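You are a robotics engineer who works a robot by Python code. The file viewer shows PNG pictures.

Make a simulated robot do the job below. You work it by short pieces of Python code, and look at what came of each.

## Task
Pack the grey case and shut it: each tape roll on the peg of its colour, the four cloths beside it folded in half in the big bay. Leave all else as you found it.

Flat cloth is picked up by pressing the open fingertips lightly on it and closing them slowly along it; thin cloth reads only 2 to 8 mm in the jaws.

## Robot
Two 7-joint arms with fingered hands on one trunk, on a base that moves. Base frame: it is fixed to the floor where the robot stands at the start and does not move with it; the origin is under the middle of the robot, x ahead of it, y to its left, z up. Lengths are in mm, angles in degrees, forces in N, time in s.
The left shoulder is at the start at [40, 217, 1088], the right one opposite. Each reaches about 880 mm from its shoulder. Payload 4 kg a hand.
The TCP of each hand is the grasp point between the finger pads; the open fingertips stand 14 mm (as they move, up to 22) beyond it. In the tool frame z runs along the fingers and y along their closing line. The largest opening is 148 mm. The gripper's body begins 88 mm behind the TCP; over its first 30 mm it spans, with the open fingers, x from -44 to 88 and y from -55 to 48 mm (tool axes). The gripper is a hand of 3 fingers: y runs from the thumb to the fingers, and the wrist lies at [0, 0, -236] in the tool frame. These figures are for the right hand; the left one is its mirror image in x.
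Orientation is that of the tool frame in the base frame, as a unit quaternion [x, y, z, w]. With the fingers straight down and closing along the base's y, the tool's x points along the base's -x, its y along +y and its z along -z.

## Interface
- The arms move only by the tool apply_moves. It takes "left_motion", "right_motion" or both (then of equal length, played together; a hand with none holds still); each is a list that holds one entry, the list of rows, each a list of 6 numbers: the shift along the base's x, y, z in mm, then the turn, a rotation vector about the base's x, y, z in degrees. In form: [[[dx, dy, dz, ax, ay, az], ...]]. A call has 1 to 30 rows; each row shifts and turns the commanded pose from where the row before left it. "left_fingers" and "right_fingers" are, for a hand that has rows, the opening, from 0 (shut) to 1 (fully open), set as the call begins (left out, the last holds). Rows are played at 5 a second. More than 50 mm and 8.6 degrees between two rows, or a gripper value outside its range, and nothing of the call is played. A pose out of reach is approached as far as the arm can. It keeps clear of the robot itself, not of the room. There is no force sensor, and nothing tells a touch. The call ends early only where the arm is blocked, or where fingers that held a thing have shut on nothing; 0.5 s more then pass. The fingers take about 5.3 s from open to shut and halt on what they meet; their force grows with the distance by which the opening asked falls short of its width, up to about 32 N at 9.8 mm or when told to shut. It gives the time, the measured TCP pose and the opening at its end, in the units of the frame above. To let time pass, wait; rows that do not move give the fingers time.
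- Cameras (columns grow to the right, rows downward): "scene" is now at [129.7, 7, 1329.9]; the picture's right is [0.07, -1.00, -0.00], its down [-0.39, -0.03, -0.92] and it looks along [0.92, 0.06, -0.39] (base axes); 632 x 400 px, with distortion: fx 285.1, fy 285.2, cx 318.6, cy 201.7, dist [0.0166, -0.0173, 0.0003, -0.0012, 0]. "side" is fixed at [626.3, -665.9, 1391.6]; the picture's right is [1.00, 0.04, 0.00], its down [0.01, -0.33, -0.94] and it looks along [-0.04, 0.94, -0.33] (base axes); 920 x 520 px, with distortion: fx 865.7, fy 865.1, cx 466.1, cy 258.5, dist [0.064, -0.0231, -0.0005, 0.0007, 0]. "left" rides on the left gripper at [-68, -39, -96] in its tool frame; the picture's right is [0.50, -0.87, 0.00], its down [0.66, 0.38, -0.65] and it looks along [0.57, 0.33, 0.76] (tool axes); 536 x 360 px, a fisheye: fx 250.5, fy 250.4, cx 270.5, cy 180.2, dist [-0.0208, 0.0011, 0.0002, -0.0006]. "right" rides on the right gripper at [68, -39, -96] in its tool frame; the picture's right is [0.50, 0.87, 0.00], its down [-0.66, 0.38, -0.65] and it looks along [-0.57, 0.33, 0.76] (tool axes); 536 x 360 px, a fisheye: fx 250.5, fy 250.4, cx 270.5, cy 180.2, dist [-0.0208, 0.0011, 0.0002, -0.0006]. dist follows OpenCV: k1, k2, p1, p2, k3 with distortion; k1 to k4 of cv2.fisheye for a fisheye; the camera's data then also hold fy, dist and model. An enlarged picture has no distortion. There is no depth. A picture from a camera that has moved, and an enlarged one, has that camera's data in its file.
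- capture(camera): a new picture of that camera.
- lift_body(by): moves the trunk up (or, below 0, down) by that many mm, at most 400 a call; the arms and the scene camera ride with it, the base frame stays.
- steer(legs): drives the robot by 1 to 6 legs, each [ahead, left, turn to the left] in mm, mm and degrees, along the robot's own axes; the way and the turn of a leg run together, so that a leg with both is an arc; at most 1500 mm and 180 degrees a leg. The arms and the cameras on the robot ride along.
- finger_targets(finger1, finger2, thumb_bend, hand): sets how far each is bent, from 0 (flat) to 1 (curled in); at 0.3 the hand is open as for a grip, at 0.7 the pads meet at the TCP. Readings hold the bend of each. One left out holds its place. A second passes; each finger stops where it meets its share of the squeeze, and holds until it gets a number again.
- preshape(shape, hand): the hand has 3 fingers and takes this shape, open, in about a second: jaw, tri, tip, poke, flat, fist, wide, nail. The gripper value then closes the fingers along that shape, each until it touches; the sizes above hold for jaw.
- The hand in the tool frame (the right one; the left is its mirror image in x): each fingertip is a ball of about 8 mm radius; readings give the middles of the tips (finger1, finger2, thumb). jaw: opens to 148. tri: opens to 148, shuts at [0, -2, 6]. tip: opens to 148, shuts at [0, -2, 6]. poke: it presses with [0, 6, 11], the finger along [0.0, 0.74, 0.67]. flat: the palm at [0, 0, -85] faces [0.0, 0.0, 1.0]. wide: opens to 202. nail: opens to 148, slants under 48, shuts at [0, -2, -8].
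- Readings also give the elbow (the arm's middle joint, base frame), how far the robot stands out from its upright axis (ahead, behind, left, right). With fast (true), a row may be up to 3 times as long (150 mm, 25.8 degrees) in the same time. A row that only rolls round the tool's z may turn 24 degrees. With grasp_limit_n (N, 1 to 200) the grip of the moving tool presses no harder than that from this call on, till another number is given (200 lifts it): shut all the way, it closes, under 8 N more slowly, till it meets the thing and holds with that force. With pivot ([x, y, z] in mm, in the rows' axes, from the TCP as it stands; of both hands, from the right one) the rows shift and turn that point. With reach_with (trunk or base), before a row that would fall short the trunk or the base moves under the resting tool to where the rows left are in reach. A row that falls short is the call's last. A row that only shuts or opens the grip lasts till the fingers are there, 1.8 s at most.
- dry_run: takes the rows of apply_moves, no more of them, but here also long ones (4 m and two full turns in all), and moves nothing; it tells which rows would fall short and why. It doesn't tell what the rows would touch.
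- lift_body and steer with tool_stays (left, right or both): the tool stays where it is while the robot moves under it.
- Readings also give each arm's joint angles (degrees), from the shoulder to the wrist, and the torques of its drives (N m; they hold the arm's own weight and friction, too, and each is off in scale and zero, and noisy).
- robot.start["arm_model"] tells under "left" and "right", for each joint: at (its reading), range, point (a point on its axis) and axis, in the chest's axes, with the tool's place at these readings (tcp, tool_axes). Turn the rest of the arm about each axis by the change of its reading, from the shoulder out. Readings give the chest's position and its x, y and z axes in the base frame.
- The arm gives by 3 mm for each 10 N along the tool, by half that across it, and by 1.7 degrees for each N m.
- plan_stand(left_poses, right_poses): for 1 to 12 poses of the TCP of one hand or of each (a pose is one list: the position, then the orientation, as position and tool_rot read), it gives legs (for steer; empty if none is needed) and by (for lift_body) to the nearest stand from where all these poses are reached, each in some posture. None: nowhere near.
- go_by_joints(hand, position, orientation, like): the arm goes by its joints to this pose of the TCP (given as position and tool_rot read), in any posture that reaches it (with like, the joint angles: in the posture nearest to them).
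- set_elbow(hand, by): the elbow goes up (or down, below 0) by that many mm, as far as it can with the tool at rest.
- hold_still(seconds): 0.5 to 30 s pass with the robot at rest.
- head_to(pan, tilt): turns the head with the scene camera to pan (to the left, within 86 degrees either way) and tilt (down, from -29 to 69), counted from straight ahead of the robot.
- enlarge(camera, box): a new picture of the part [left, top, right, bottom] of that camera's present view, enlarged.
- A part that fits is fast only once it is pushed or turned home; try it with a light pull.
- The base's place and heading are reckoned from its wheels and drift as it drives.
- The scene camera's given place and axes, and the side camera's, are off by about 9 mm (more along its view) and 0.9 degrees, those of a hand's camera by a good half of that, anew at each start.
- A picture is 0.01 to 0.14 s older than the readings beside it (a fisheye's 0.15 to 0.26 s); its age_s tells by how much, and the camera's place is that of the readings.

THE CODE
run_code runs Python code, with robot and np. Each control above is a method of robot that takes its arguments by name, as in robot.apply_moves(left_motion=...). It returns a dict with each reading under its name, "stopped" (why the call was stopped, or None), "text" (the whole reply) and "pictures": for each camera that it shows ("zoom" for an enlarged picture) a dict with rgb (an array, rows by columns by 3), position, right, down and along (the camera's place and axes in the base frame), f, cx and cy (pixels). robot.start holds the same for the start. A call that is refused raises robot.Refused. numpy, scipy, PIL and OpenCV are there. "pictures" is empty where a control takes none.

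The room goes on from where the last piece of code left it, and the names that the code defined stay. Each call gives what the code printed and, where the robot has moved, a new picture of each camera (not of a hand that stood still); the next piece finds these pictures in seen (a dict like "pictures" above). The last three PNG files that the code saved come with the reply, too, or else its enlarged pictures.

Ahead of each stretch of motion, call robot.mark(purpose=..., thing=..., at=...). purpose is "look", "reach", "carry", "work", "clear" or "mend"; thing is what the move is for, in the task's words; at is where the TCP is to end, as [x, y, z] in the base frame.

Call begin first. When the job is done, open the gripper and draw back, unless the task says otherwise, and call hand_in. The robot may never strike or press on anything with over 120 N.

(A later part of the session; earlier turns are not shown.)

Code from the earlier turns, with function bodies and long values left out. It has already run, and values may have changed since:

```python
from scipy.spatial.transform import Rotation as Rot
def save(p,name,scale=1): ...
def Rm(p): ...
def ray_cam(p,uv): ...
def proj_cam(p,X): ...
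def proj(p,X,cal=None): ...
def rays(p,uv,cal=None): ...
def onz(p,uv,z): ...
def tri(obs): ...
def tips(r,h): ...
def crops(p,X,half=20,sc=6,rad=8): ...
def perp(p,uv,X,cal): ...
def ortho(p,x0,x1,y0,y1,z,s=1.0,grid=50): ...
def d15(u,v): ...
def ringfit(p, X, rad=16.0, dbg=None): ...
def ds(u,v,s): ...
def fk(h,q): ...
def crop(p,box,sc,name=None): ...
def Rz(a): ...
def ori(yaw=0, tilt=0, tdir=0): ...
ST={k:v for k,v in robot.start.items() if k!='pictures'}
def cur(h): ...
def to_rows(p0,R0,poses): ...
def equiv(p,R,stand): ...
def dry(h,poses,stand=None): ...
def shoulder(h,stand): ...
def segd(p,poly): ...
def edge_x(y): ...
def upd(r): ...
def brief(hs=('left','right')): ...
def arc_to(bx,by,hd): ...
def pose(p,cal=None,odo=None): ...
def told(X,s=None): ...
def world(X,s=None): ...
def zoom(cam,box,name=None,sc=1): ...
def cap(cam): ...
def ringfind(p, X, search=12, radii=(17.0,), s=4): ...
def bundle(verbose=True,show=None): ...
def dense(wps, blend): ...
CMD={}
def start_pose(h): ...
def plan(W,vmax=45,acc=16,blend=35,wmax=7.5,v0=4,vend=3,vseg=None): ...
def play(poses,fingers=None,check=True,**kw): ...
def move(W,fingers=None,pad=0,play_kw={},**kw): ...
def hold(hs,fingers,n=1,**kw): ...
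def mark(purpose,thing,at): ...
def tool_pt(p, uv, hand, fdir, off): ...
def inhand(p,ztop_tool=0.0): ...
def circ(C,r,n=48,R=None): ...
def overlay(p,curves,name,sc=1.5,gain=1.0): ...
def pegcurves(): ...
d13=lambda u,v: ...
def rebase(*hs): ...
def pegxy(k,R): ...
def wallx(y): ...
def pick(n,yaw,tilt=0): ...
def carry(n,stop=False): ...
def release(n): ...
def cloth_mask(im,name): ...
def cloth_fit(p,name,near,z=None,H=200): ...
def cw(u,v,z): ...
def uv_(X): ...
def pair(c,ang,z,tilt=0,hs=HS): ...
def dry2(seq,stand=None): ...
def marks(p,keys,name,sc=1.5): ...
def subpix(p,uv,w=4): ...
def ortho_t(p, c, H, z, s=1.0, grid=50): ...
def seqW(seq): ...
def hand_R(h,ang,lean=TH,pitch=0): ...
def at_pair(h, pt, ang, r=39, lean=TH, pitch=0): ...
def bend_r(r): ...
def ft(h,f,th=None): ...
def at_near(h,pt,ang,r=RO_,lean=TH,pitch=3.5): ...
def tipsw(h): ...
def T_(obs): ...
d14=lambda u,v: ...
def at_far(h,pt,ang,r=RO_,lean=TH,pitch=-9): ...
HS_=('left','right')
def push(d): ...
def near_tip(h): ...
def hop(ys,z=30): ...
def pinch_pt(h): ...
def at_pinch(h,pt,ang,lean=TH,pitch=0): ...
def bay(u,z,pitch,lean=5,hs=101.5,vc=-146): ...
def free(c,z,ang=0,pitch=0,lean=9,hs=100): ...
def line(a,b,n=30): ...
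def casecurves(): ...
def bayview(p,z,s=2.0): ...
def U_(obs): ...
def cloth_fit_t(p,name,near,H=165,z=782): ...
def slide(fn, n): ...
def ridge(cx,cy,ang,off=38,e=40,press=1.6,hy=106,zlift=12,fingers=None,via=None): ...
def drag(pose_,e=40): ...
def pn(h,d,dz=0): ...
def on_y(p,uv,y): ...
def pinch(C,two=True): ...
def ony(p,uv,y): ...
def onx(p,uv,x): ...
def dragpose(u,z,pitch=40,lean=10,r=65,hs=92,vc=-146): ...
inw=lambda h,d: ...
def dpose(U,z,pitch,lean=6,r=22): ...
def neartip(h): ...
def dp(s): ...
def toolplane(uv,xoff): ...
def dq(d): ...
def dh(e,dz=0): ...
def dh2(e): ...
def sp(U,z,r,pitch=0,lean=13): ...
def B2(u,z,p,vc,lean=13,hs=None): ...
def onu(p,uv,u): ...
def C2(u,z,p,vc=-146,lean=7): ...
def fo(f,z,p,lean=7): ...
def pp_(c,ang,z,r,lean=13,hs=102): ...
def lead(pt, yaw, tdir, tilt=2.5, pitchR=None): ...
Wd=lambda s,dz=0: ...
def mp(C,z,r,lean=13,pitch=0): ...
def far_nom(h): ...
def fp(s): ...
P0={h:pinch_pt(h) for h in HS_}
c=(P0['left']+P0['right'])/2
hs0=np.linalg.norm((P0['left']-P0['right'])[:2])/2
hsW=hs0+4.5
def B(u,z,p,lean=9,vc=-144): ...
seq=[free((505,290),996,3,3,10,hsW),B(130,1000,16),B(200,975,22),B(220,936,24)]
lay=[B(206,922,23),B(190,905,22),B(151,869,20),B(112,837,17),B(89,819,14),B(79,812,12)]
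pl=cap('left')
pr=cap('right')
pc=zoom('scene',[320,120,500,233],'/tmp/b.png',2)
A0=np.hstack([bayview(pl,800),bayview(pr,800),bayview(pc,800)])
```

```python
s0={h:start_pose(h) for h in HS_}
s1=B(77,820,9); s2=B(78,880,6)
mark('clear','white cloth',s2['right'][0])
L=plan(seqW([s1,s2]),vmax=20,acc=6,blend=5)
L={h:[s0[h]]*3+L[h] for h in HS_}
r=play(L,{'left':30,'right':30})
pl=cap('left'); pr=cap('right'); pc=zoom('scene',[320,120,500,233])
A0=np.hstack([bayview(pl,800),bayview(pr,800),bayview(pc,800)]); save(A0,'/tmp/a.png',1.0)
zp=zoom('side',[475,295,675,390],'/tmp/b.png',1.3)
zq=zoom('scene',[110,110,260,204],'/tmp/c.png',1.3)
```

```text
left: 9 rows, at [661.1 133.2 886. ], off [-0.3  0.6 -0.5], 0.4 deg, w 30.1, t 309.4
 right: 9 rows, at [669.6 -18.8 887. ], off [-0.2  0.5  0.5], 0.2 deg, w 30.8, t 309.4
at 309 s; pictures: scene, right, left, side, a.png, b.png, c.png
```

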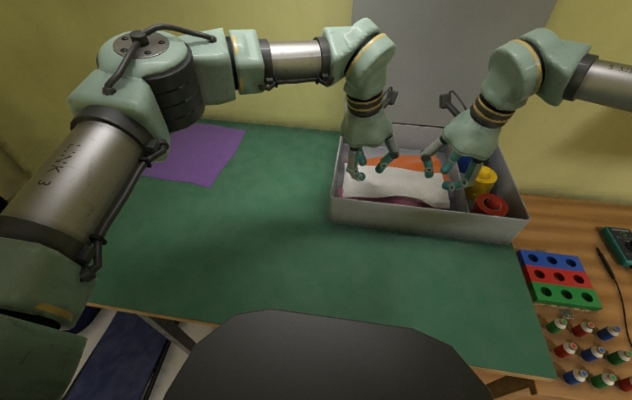

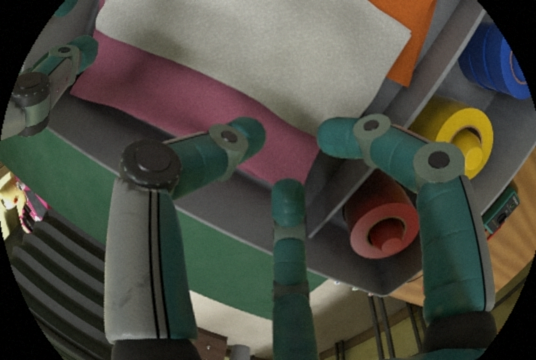

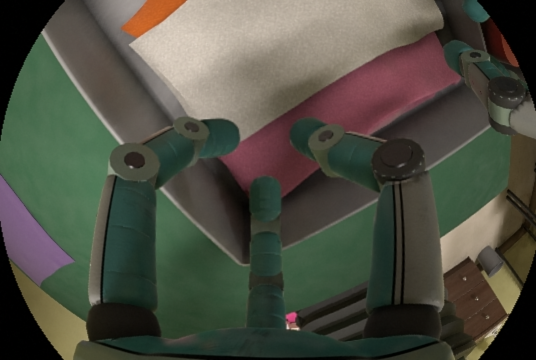

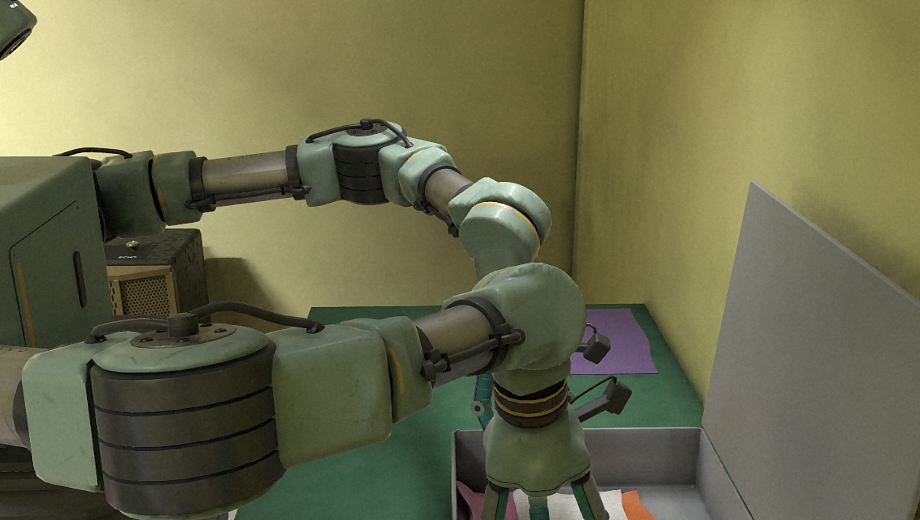

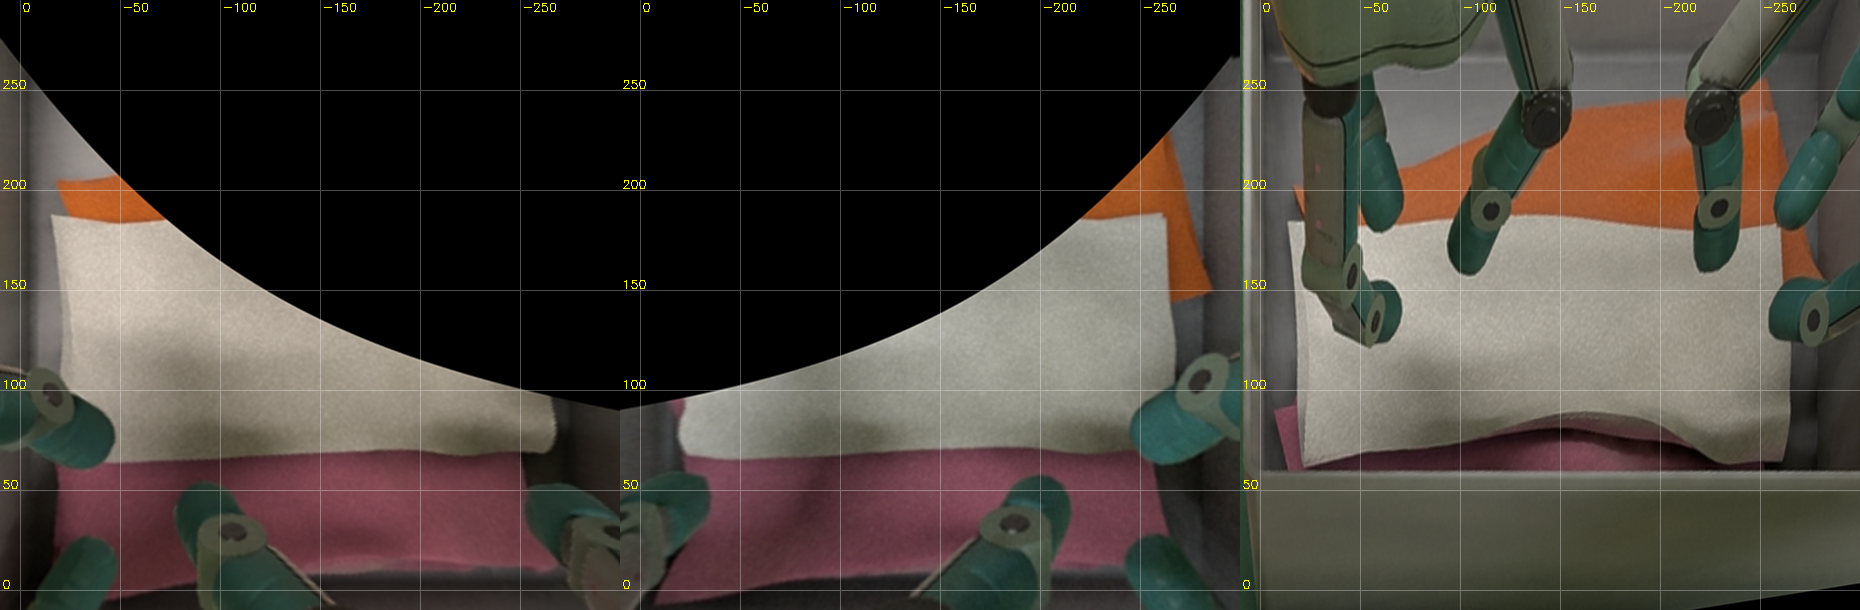

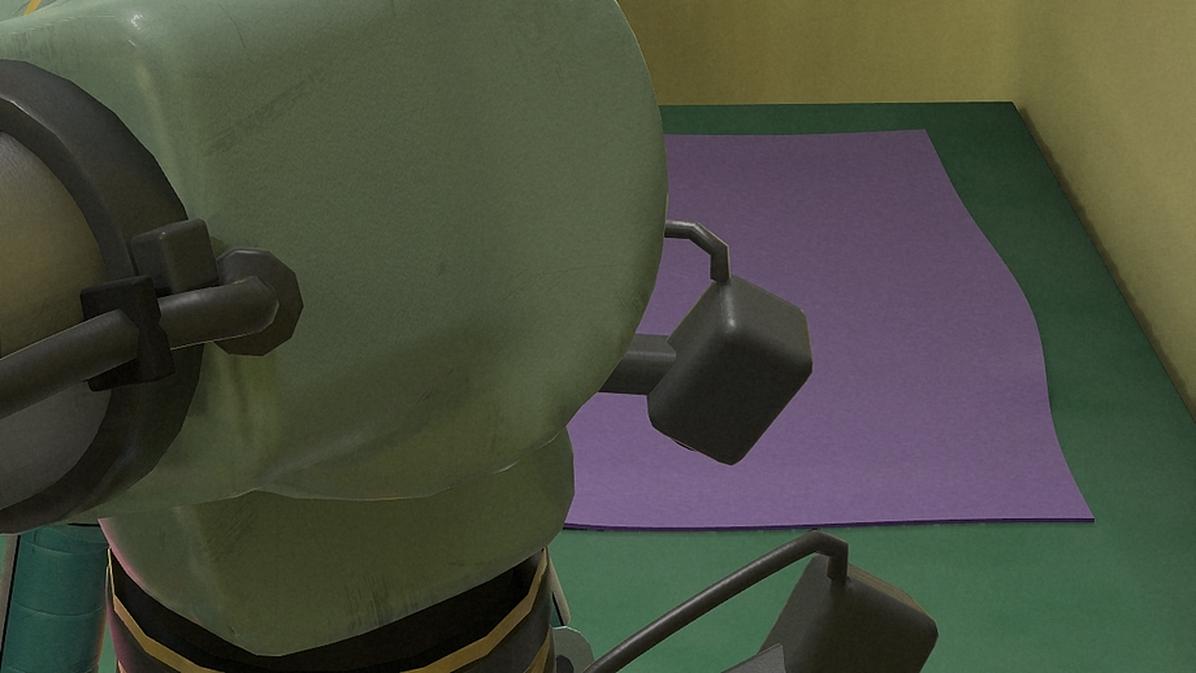

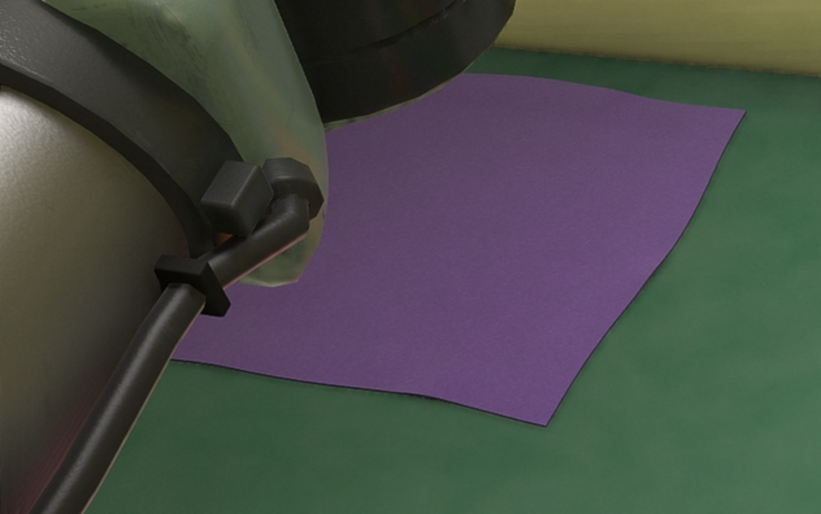

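```python
CLOTH='purple'
Pd=lambda s,dz=0: lead([649-276*s,626-146*s,784.9+dz],-29,1,8-4.5*s)
print([ (Pd(0)[0]+Pd(0)[1].apply(t)).round(1) for t in ([-71,41,6],[71,41,6],[0,-82,6])])
sl=start_pose('left'); sr=start_pose('right')
rw=at_pair('right',(495,215,870),2.5,46,13)
WL=[(sl[0]+[-4,20,36],sl[1]),(np.array([655,420,895.]),ori(-15,8,-30)),Pd(0,40),Pd(0,11)]
WR=[(sr[0]+[-18,0,32],sr[1]),(np.array([545,110,915.]),hand_R('right',3,12,2)),(rw[0]+[6,-12,8],rw[1]),rw]
print(dry2([{'left':a,'right':b} for a,b in zip(WL+[Pd(0),Pd(.5),Pd(1)],WR+[rw,rw,rw])]))
mark('reach','purple cloth',Pd(0)[0])
r=move({'left':WL,'right':WR},{'left':148,'right':76},vmax=40,acc=9,vseg=[22,40,40,12],blend=[18,60,20],pad=2)
print(tipsw('left').round(1),ST['left_width'])
pl=cap('left'); pc=zoom('scene',[110,110,260,204])
A=np.hstack([ortho_t(p,(740,626),160,782,2.2) for p in (pl,pc)]); save(A,'/tmp/a.png')
```

```text
[array([770.8, 628.1, 802. ]), array([647.8, 697. , 784.9]), array([650.2, 555. , 784.9])]
every row is in reach
 left: 21 rows, at [688.7 627.7 807.3], off [-0.1  1.  -0.2], 0.3 deg, w 146.0, t 314.8
 right: 21 rows, at [494.7 235.9 881.4], off [ 0.6 -0.1  0.4], 0.3 deg, w 75.6, t 314.8
[[770.5 628.2 813. ]
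 [647.9 697.5 795.2]
 [649.5 556.5 795.9]] 146.0
at 315 s; pictures: scene, right, left, side, a.png
```

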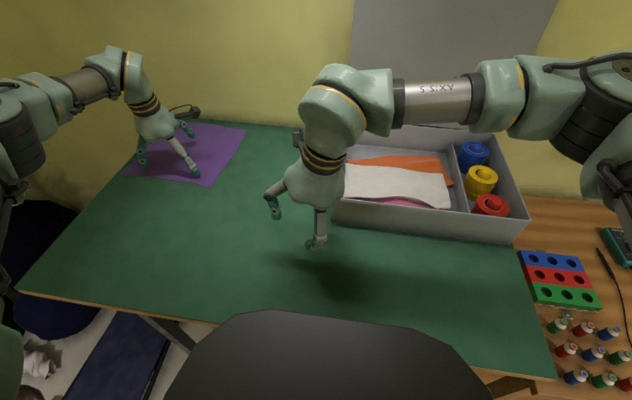

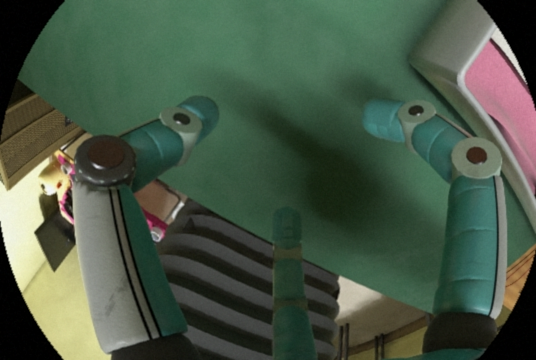

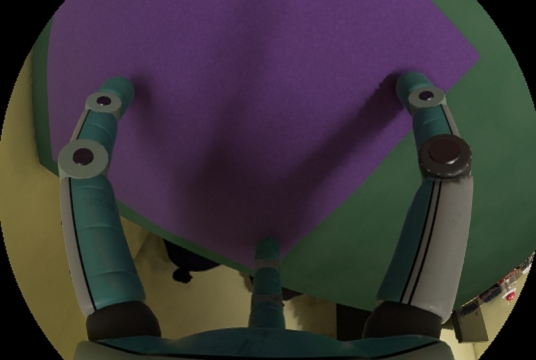

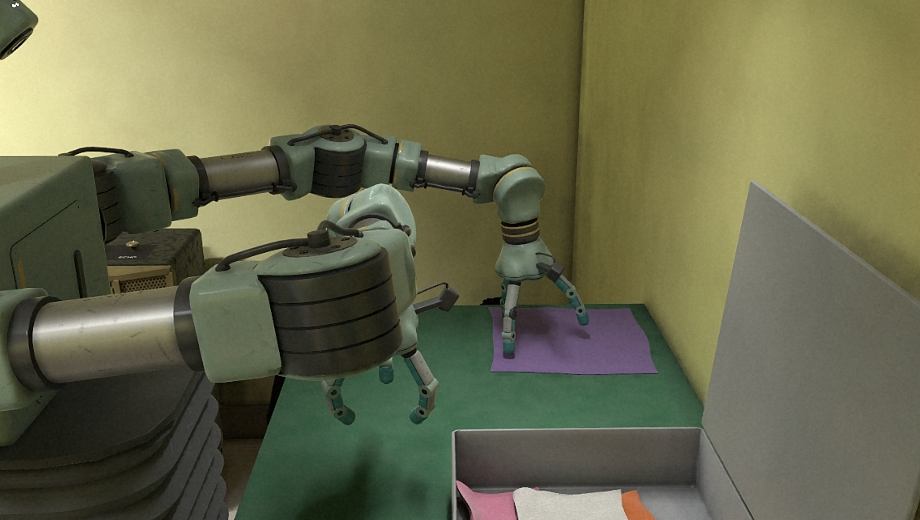

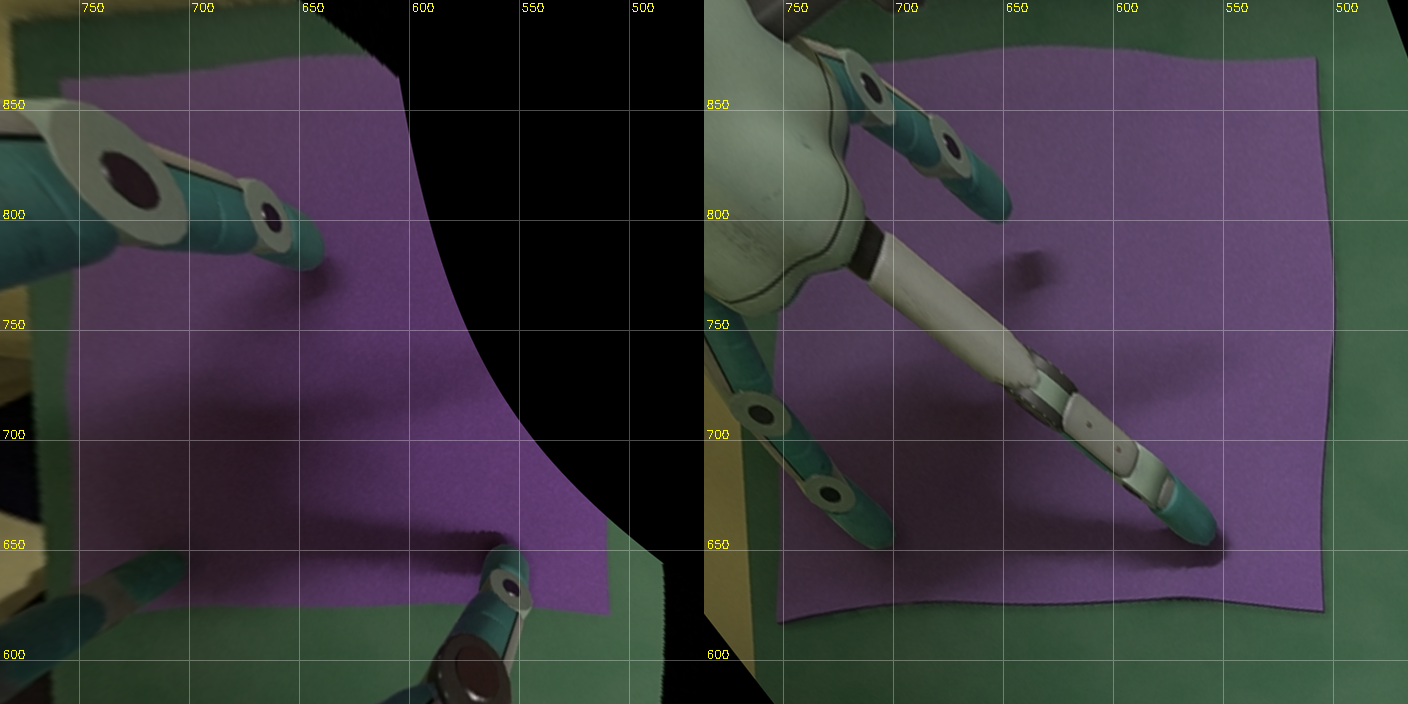

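```python
mark('work','purple cloth',Pd(1)[0])
r=move({'left':[Pd(0,0.3)]},vmax=5)
dv=ST['left_position'][2]-CMD['left'][0][2]; print(dv,tipsw('left').round(1),ST['left_fingertips'])
if 2.4<dv<5:
    dz=0.3+max(0,dv-3.5)
    r=play(slide(lambda s:{'left':Pd(s*0.1,0.3+(dz-0.3)*min(1,s*4))},5))
    print(tipsw('left').round(1))
    pl=cap('left'); pc=zoom('scene',[110,110,260,204])
    A=np.hstack([ortho_t(p,(720,616),160,782,2.2) for p in (pl,pc)]); save(A,'/tmp/a.png')
```

```text
left: 3 rows, at [688.5 627.8 799.7], off [-0.3  1.1  2.9], 0.1 deg, w 145.8, t 315.9
2.8531431488120234 [[770.3 628.3 805.2]
 [647.6 697.5 787.6]
 [649.1 555.5 788.7]] [[-71.3, 40.1, 6.1], [70.7, 40.5, 6.4], [0.4, -82.9, 5.1]]
 left: 5 rows, at [662.  612.8 799.1], off [0.8 0.7 2.6], 0.3 deg, w 146.9, t 317.6
[[743.9 613.1 803.8]
 [622.1 683.5 789.4]
 [621.6 539.5 788. ]]
at 318 s; pictures: scene, left, side, a.png
```

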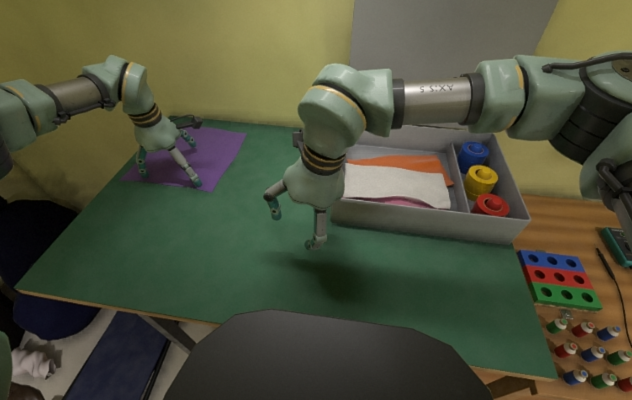

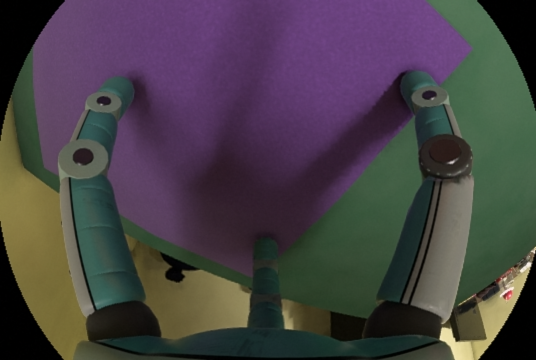

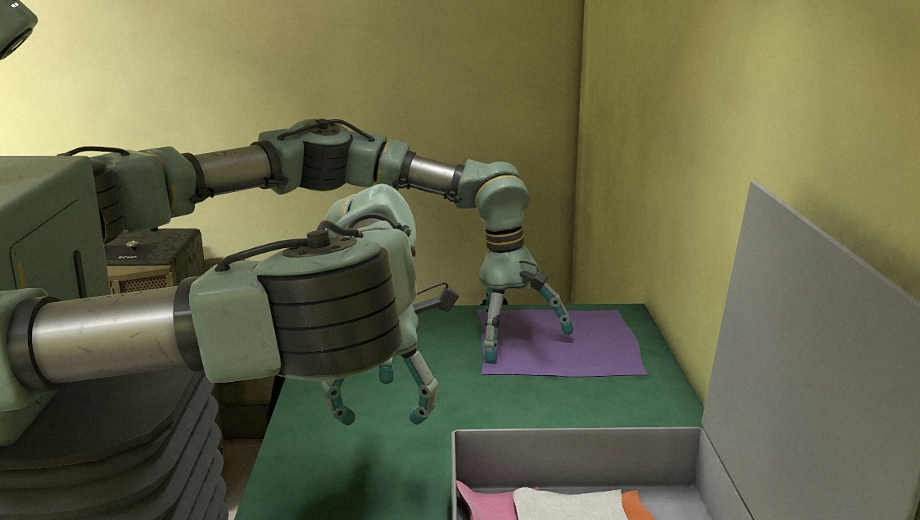

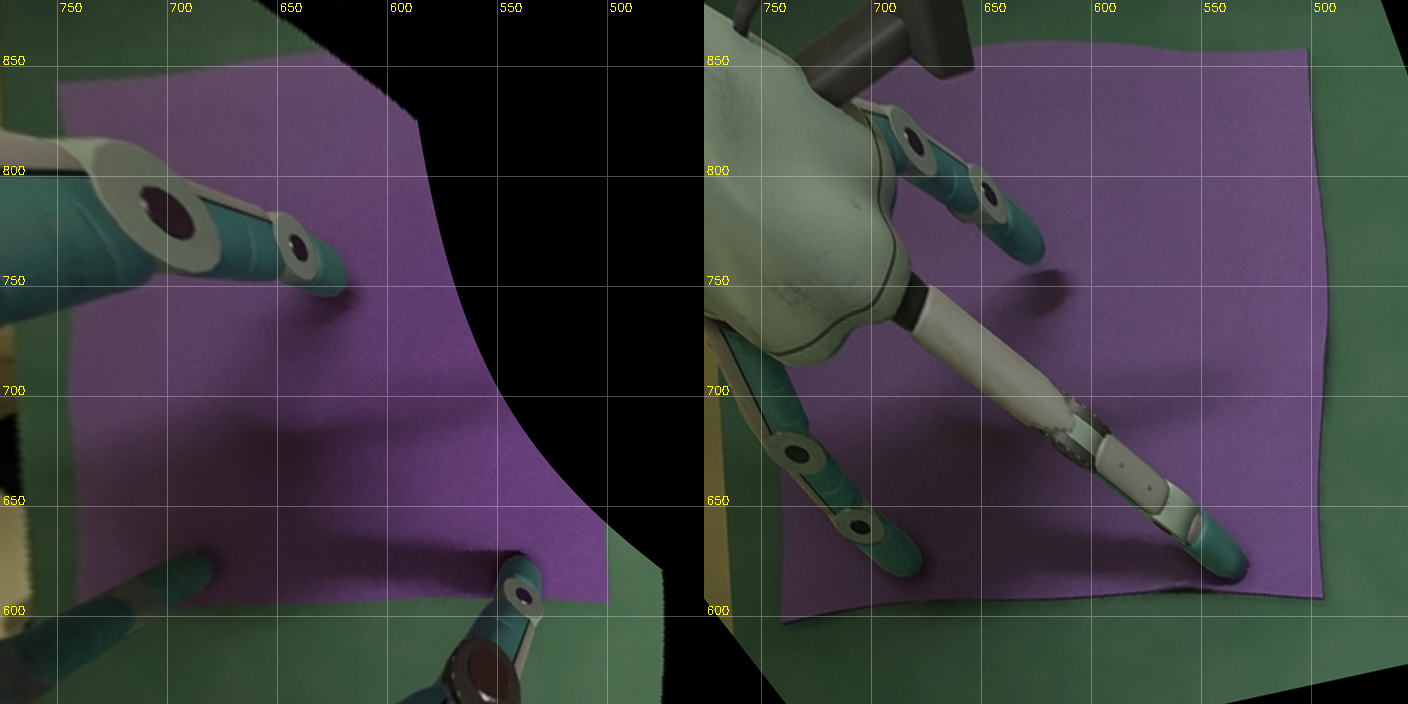

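```python
pl0=pl
L=[{'left':Pd(0.1,-1.9)}['left']]+slide(lambda s:{'left':Pd(0.1+0.13*s,-1.9)},7)['left']
r=play({'left':L})
print(tipsw('left').round(1),ST['left_fingertips'])
pl=cap('left'); pc=zoom('scene',[100,120,260,220])
A=np.hstack([ortho_t(p,(690,600),160,782,2.2) for p in (pl,pc)]); save(A,'/tmp/a.png')
```

```text
left: 8 rows, at [627.3 593.8 798.9], off [1.8 0.7 5. ], 0.5 deg, w 146.3, t 319.6
[[709.2 593.8 803.1]
 [587.9 664.9 788.5]
 [588.3 522.3 787.8]] [[-71.3, 40.1, 6.1], [70.1, 42.1, 5.7], [-0.2, -82.0, 5.8]]
at 320 s; pictures: scene, left, side, a.png
```

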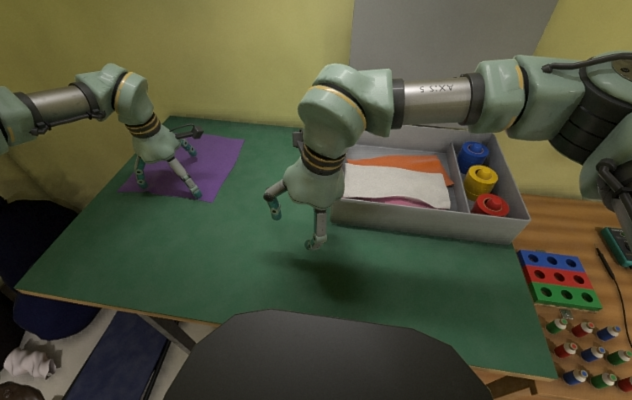

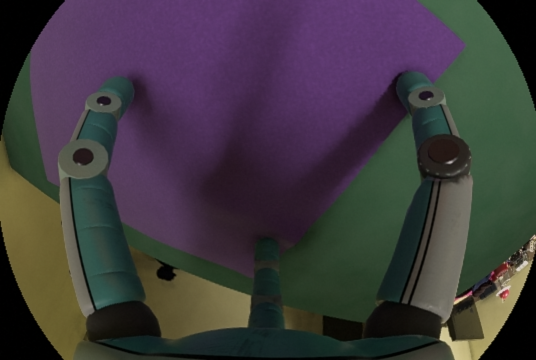

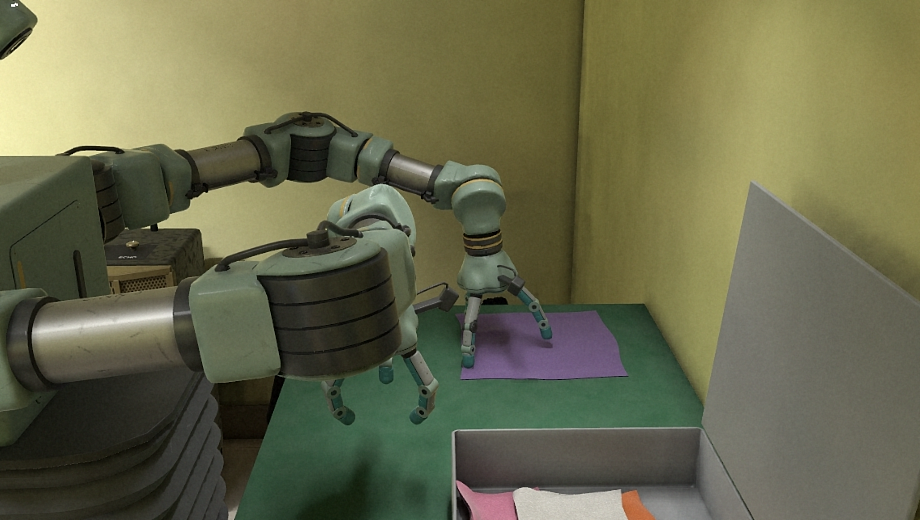

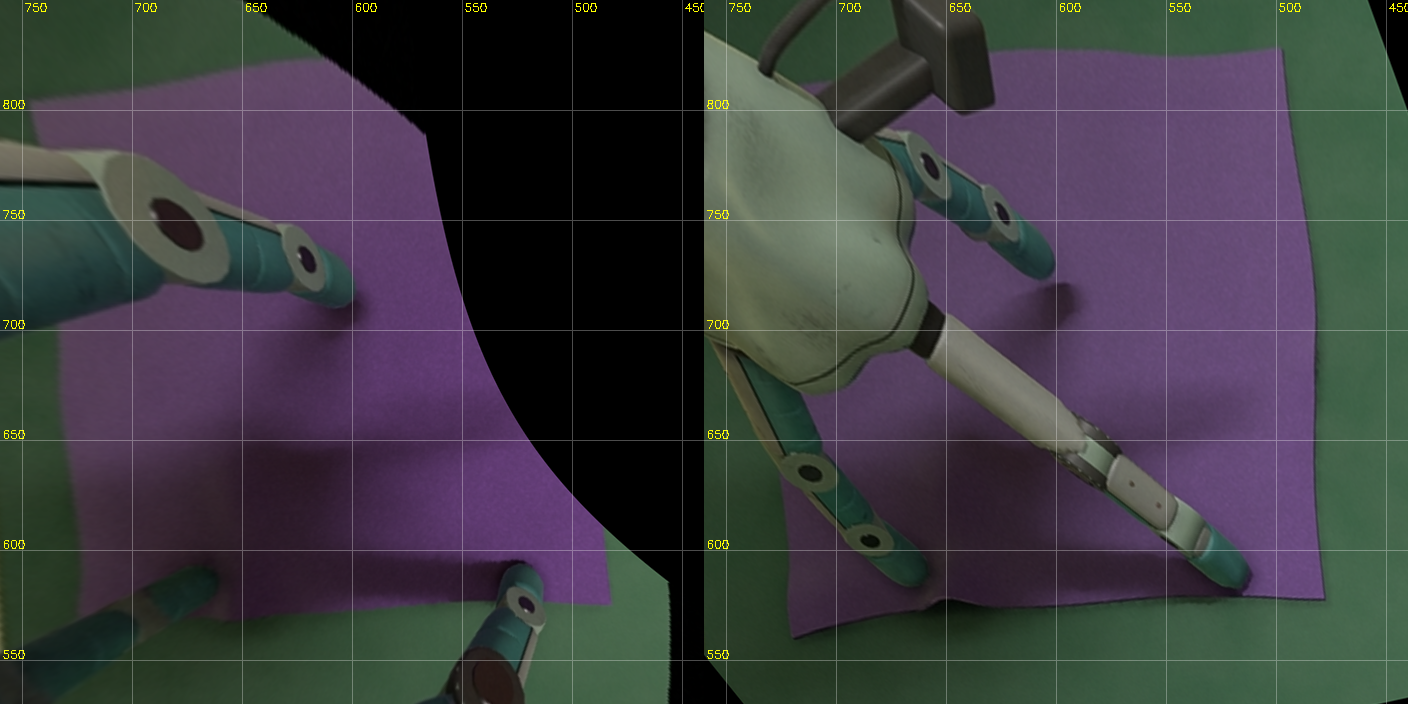

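```python
def Pd2(s,dz=-2.2,roll=0.6):
    p,R=Pd(s,dz); m=p+R.apply([35.5,-20.5,6]); R2=Rot.from_rotvec([np.radians(roll),0,0])*R
    return m-R2.apply([35.5,-20.5,6]),R2
print([ (Pd2(.23)[0]+Pd2(.23)[1].apply(t)).round(1) for t in ([71,41,6],[0,-82,6])])
L=[Pd2(0.23)]+slide(lambda s:{'left':Pd2(0.23+0.22*s)},9)['left']
r=play({'left':L})
print(tipsw('left').round(1),ST['left_fingertips'])
pl=cap('left'); pc=zoom('scene',[90,130,260,236])
A=np.hstack([ortho_t(p,(630,570),160,782,2.2) for p in (pl,pc)]); save(A,'/tmp/a.png')
```

```text
[array([584.3, 663.4, 783.4]), array([586.8, 521.4, 782. ])]
 left: 10 rows, at [566.8 561.9 798.6], off [1.9 1.  5.7], 0.5 deg, w 146.5, t 322.0
[[648.8 562.9 801.3]
 [524.2 631.1 788.1]
 [528.2 490.  788. ]] [[-71.3, 40.1, 6.1], [71.3, 39.9, 6.4], [0.2, -82.1, 5.8]]
at 322 s; pictures: scene, left, side, a.png
```

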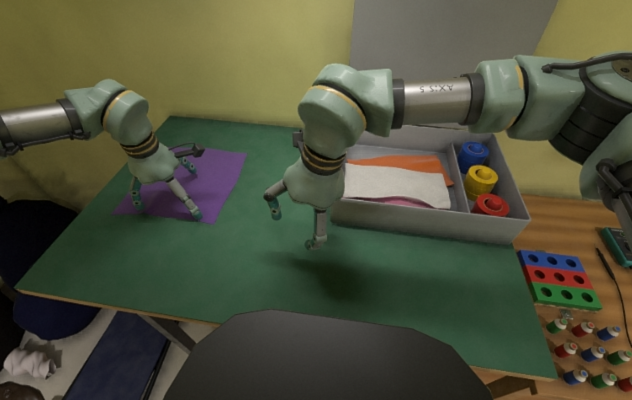

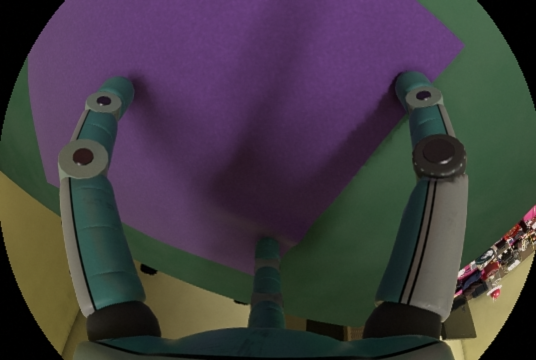

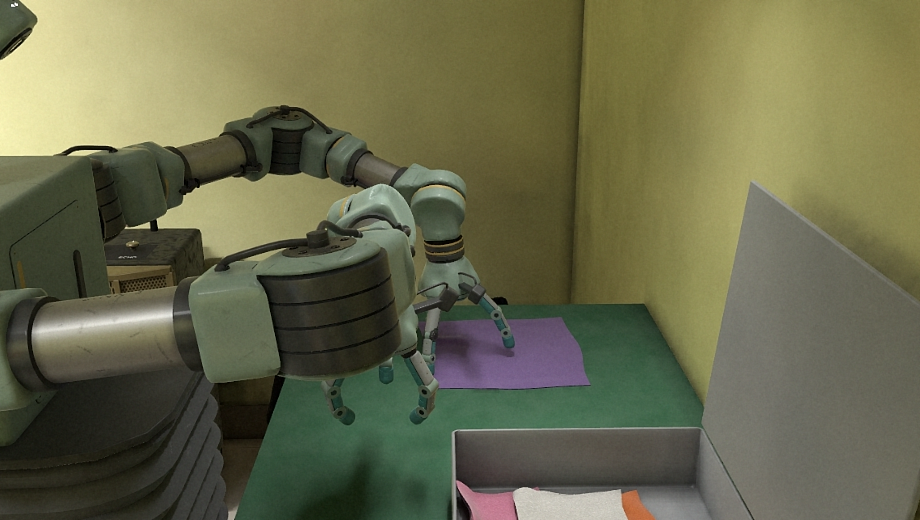

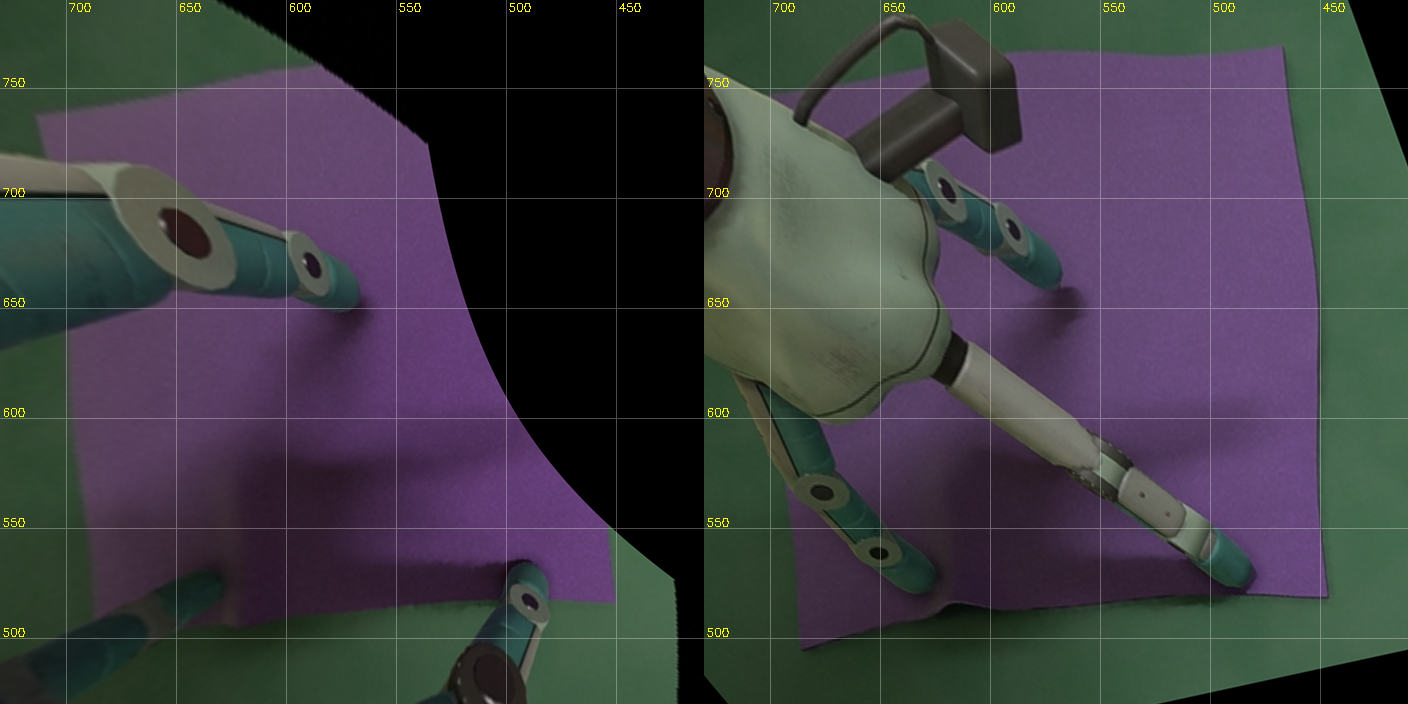

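```python
pA,RA=CMD['left']; mA=pA+RA.apply([35.5,-20.5,6]); print(mA)
def Pd3(s):
    m=mA+np.array([363-mA[0],473-mA[1],0.4])*s
    R=Rz(-3.5*s)*Rot.from_rotvec([0,np.radians(1.5*s),0])*RA
    return m-R.apply([35.5,-20.5,6]),R
print([ (Pd3(1)[0]+Pd3(1)[1].apply(t)).round(1) for t in ([-71,41,6],[71,41,6],[0,-82,6])])
mark('work','purple cloth',Pd3(1)[0])
r=play(slide(lambda s:{'left':Pd3(s)},17))
print(tipsw('left').round(1),ST['left_fingertips'])
pl=cap('left'); pc=zoom('scene',[50,160,290,310],'/tmp/b.png',1.6); pr=cap('right')
A=np.hstack([ortho_t(p,(470,482),160,782,2.0) for p in (pl,pc,pr)]); save(A,'/tmp/a.png')
```

```text
[524.8 560.3 782.7]
[array([485.5, 467.5, 792.7]), array([366.1, 543.9, 783.9]), array([359.9, 402.1, 782.3])]
 left: 17 rows, at [405.8 472.1 797.7], off [2.4 1.  5.4], 0.6 deg, w 146.9, t 325.8
[[487.7 468.1 798.4]
 [368.5 544.5 789. ]
 [364.1 404.1 787.9]] [[-71.3, 40.1, 6.1], [70.6, 41.1, 5.6], [-0.4, -80.1, 6.2]]
at 326 s; pictures: scene, left, side, b.png, a.png
```

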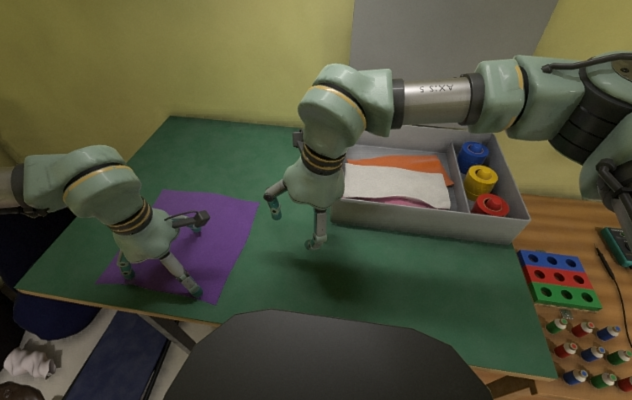

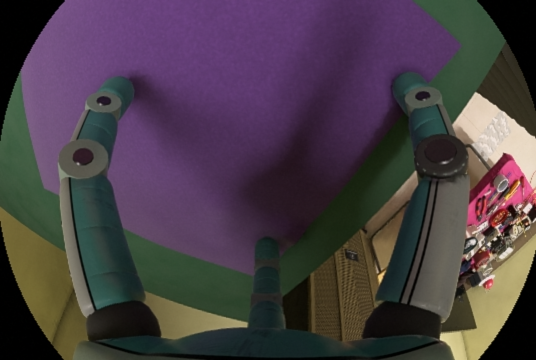

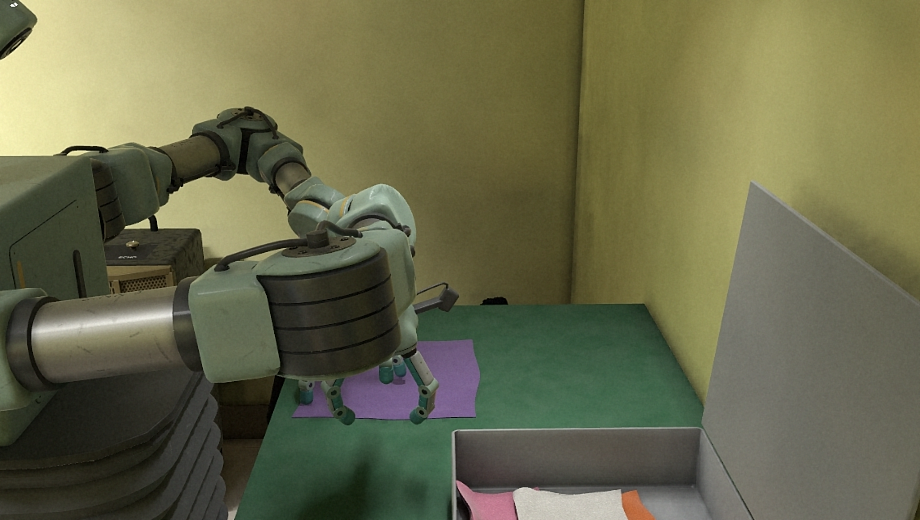

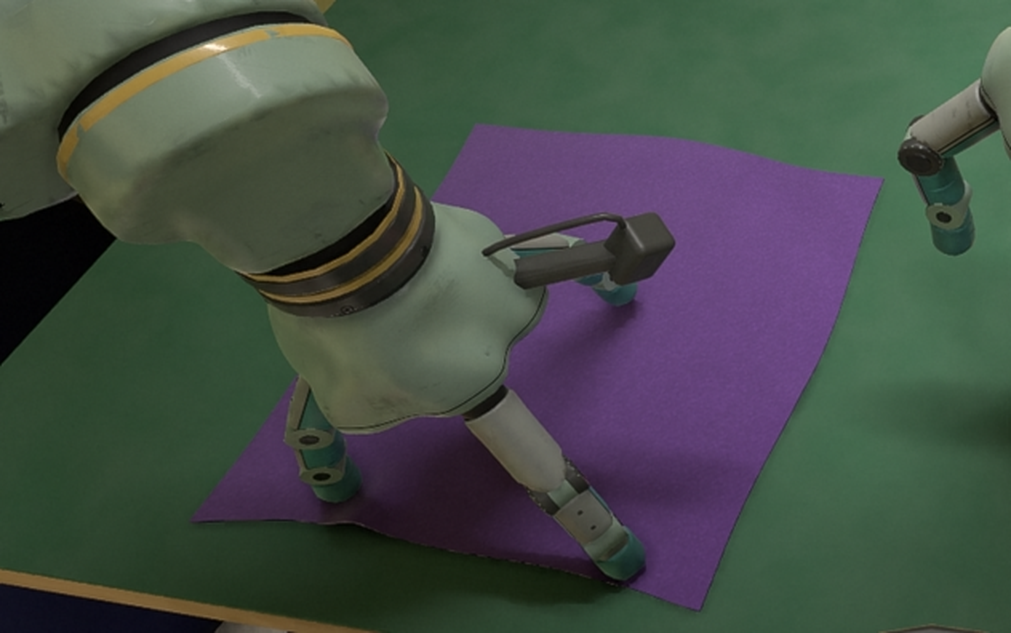

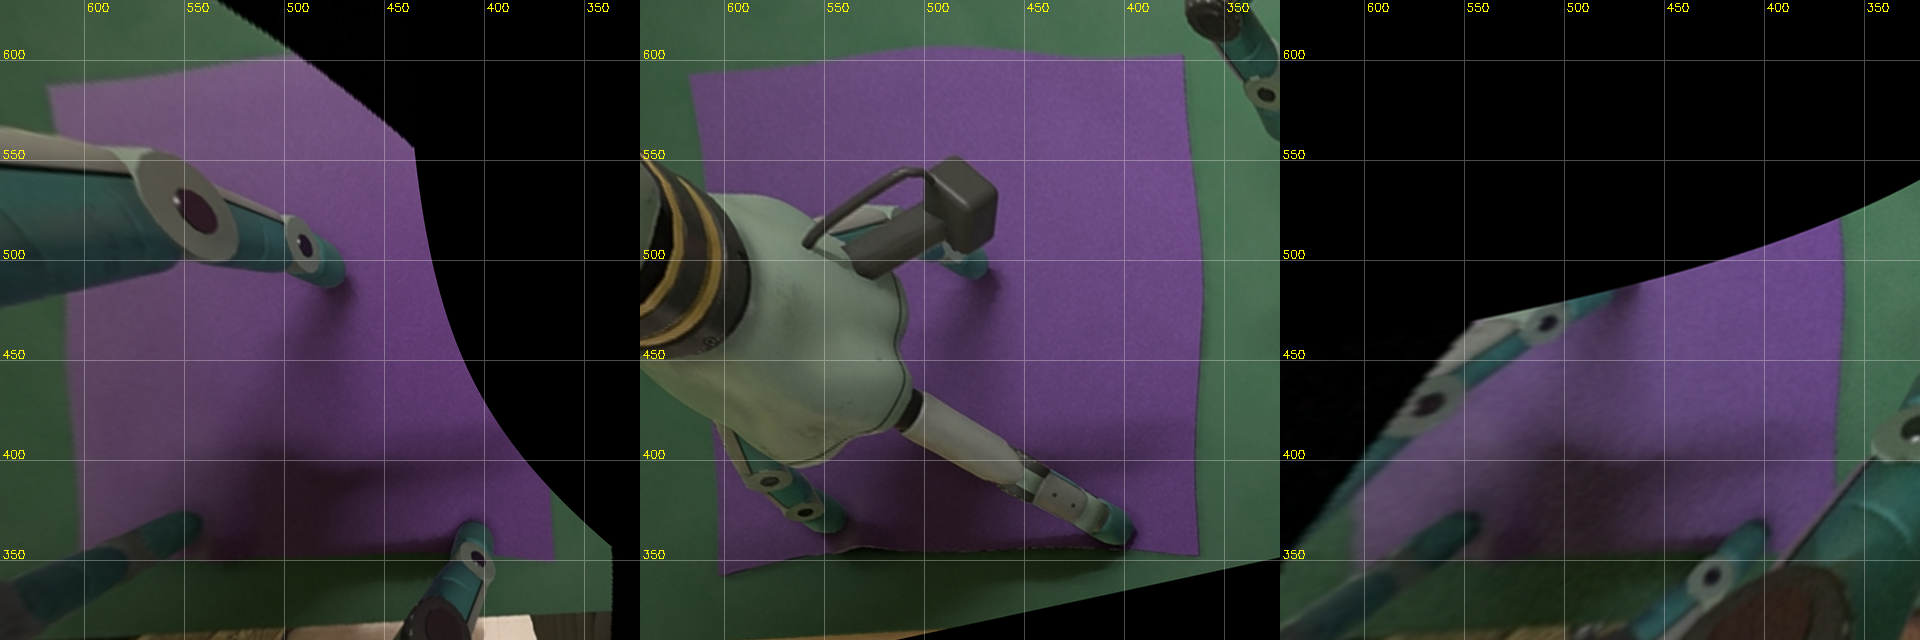

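```python
aP=2.3
FP={'left':np.array([494.5,586.]),'right':np.array([502.5,383.])}
def fq(e,z,pitch=-13):
    zz=z if isinstance(z,dict) else {h:z for h in HS_}
    d=Rz(aP).apply([-e,0,0])[:2]
    return {h:at_far(h,np.r_[FP[h]+d,zz[h]],aP,46,13,pitch) for h in HS_}
p0,R0=start_pose('left')
print(dry2([fq(0,825),fq(0,786),fq(26,786)]))
mark('reach','purple cloth',fq(0,789)['right'][0])
play({'left':[(p0+[1,0,10],R0),(p0+[4,2,24],R0)]})
hv=fq(0,796); h1=fq(0,822)
r=move({h:[(h1[h][0]+[0,-10,0],h1[h][1]),hv[h]] for h in HS_},{'left':76},vmax=30,acc=7,vseg=[30,10],blend=14,pad=1)
print(ST['left_width'])
for h in HS_: print(h,tipsw(h).round(1).tolist())
pl=cap('left'); pr=cap('right')
A=np.hstack([ortho_t(p,(470,484),150,782,2.5) for p in (pl,pr)]); save(A,'/tmp/a.png')
```

```text
every row is in reach
 left: 2 rows, at [407.1 474.3 816.1], off [-0.3  1.2 -0.2], 0.4 deg, w 146.2, t 327.5
 left: 13 rows, at [458.6 564.  815.3], off [-0.4  0.5 -0.4], 0.2 deg, w 75.8, t 330.5
 right: 13 rows, at [466.1 403.  815.9], off [0.8 0.4 0.2], 0.3 deg, w 75.6, t 330.5
75.8
left [[494.3, 587.4, 795.9], [416.0, 583.4, 814.3], [461.5, 518.1, 819.8]]
right [[503.1, 383.9, 796.1], [425.8, 380.1, 814.2], [465.3, 449.1, 820.4]]
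at 330 s; pictures: scene, right, left, side, a.png
```

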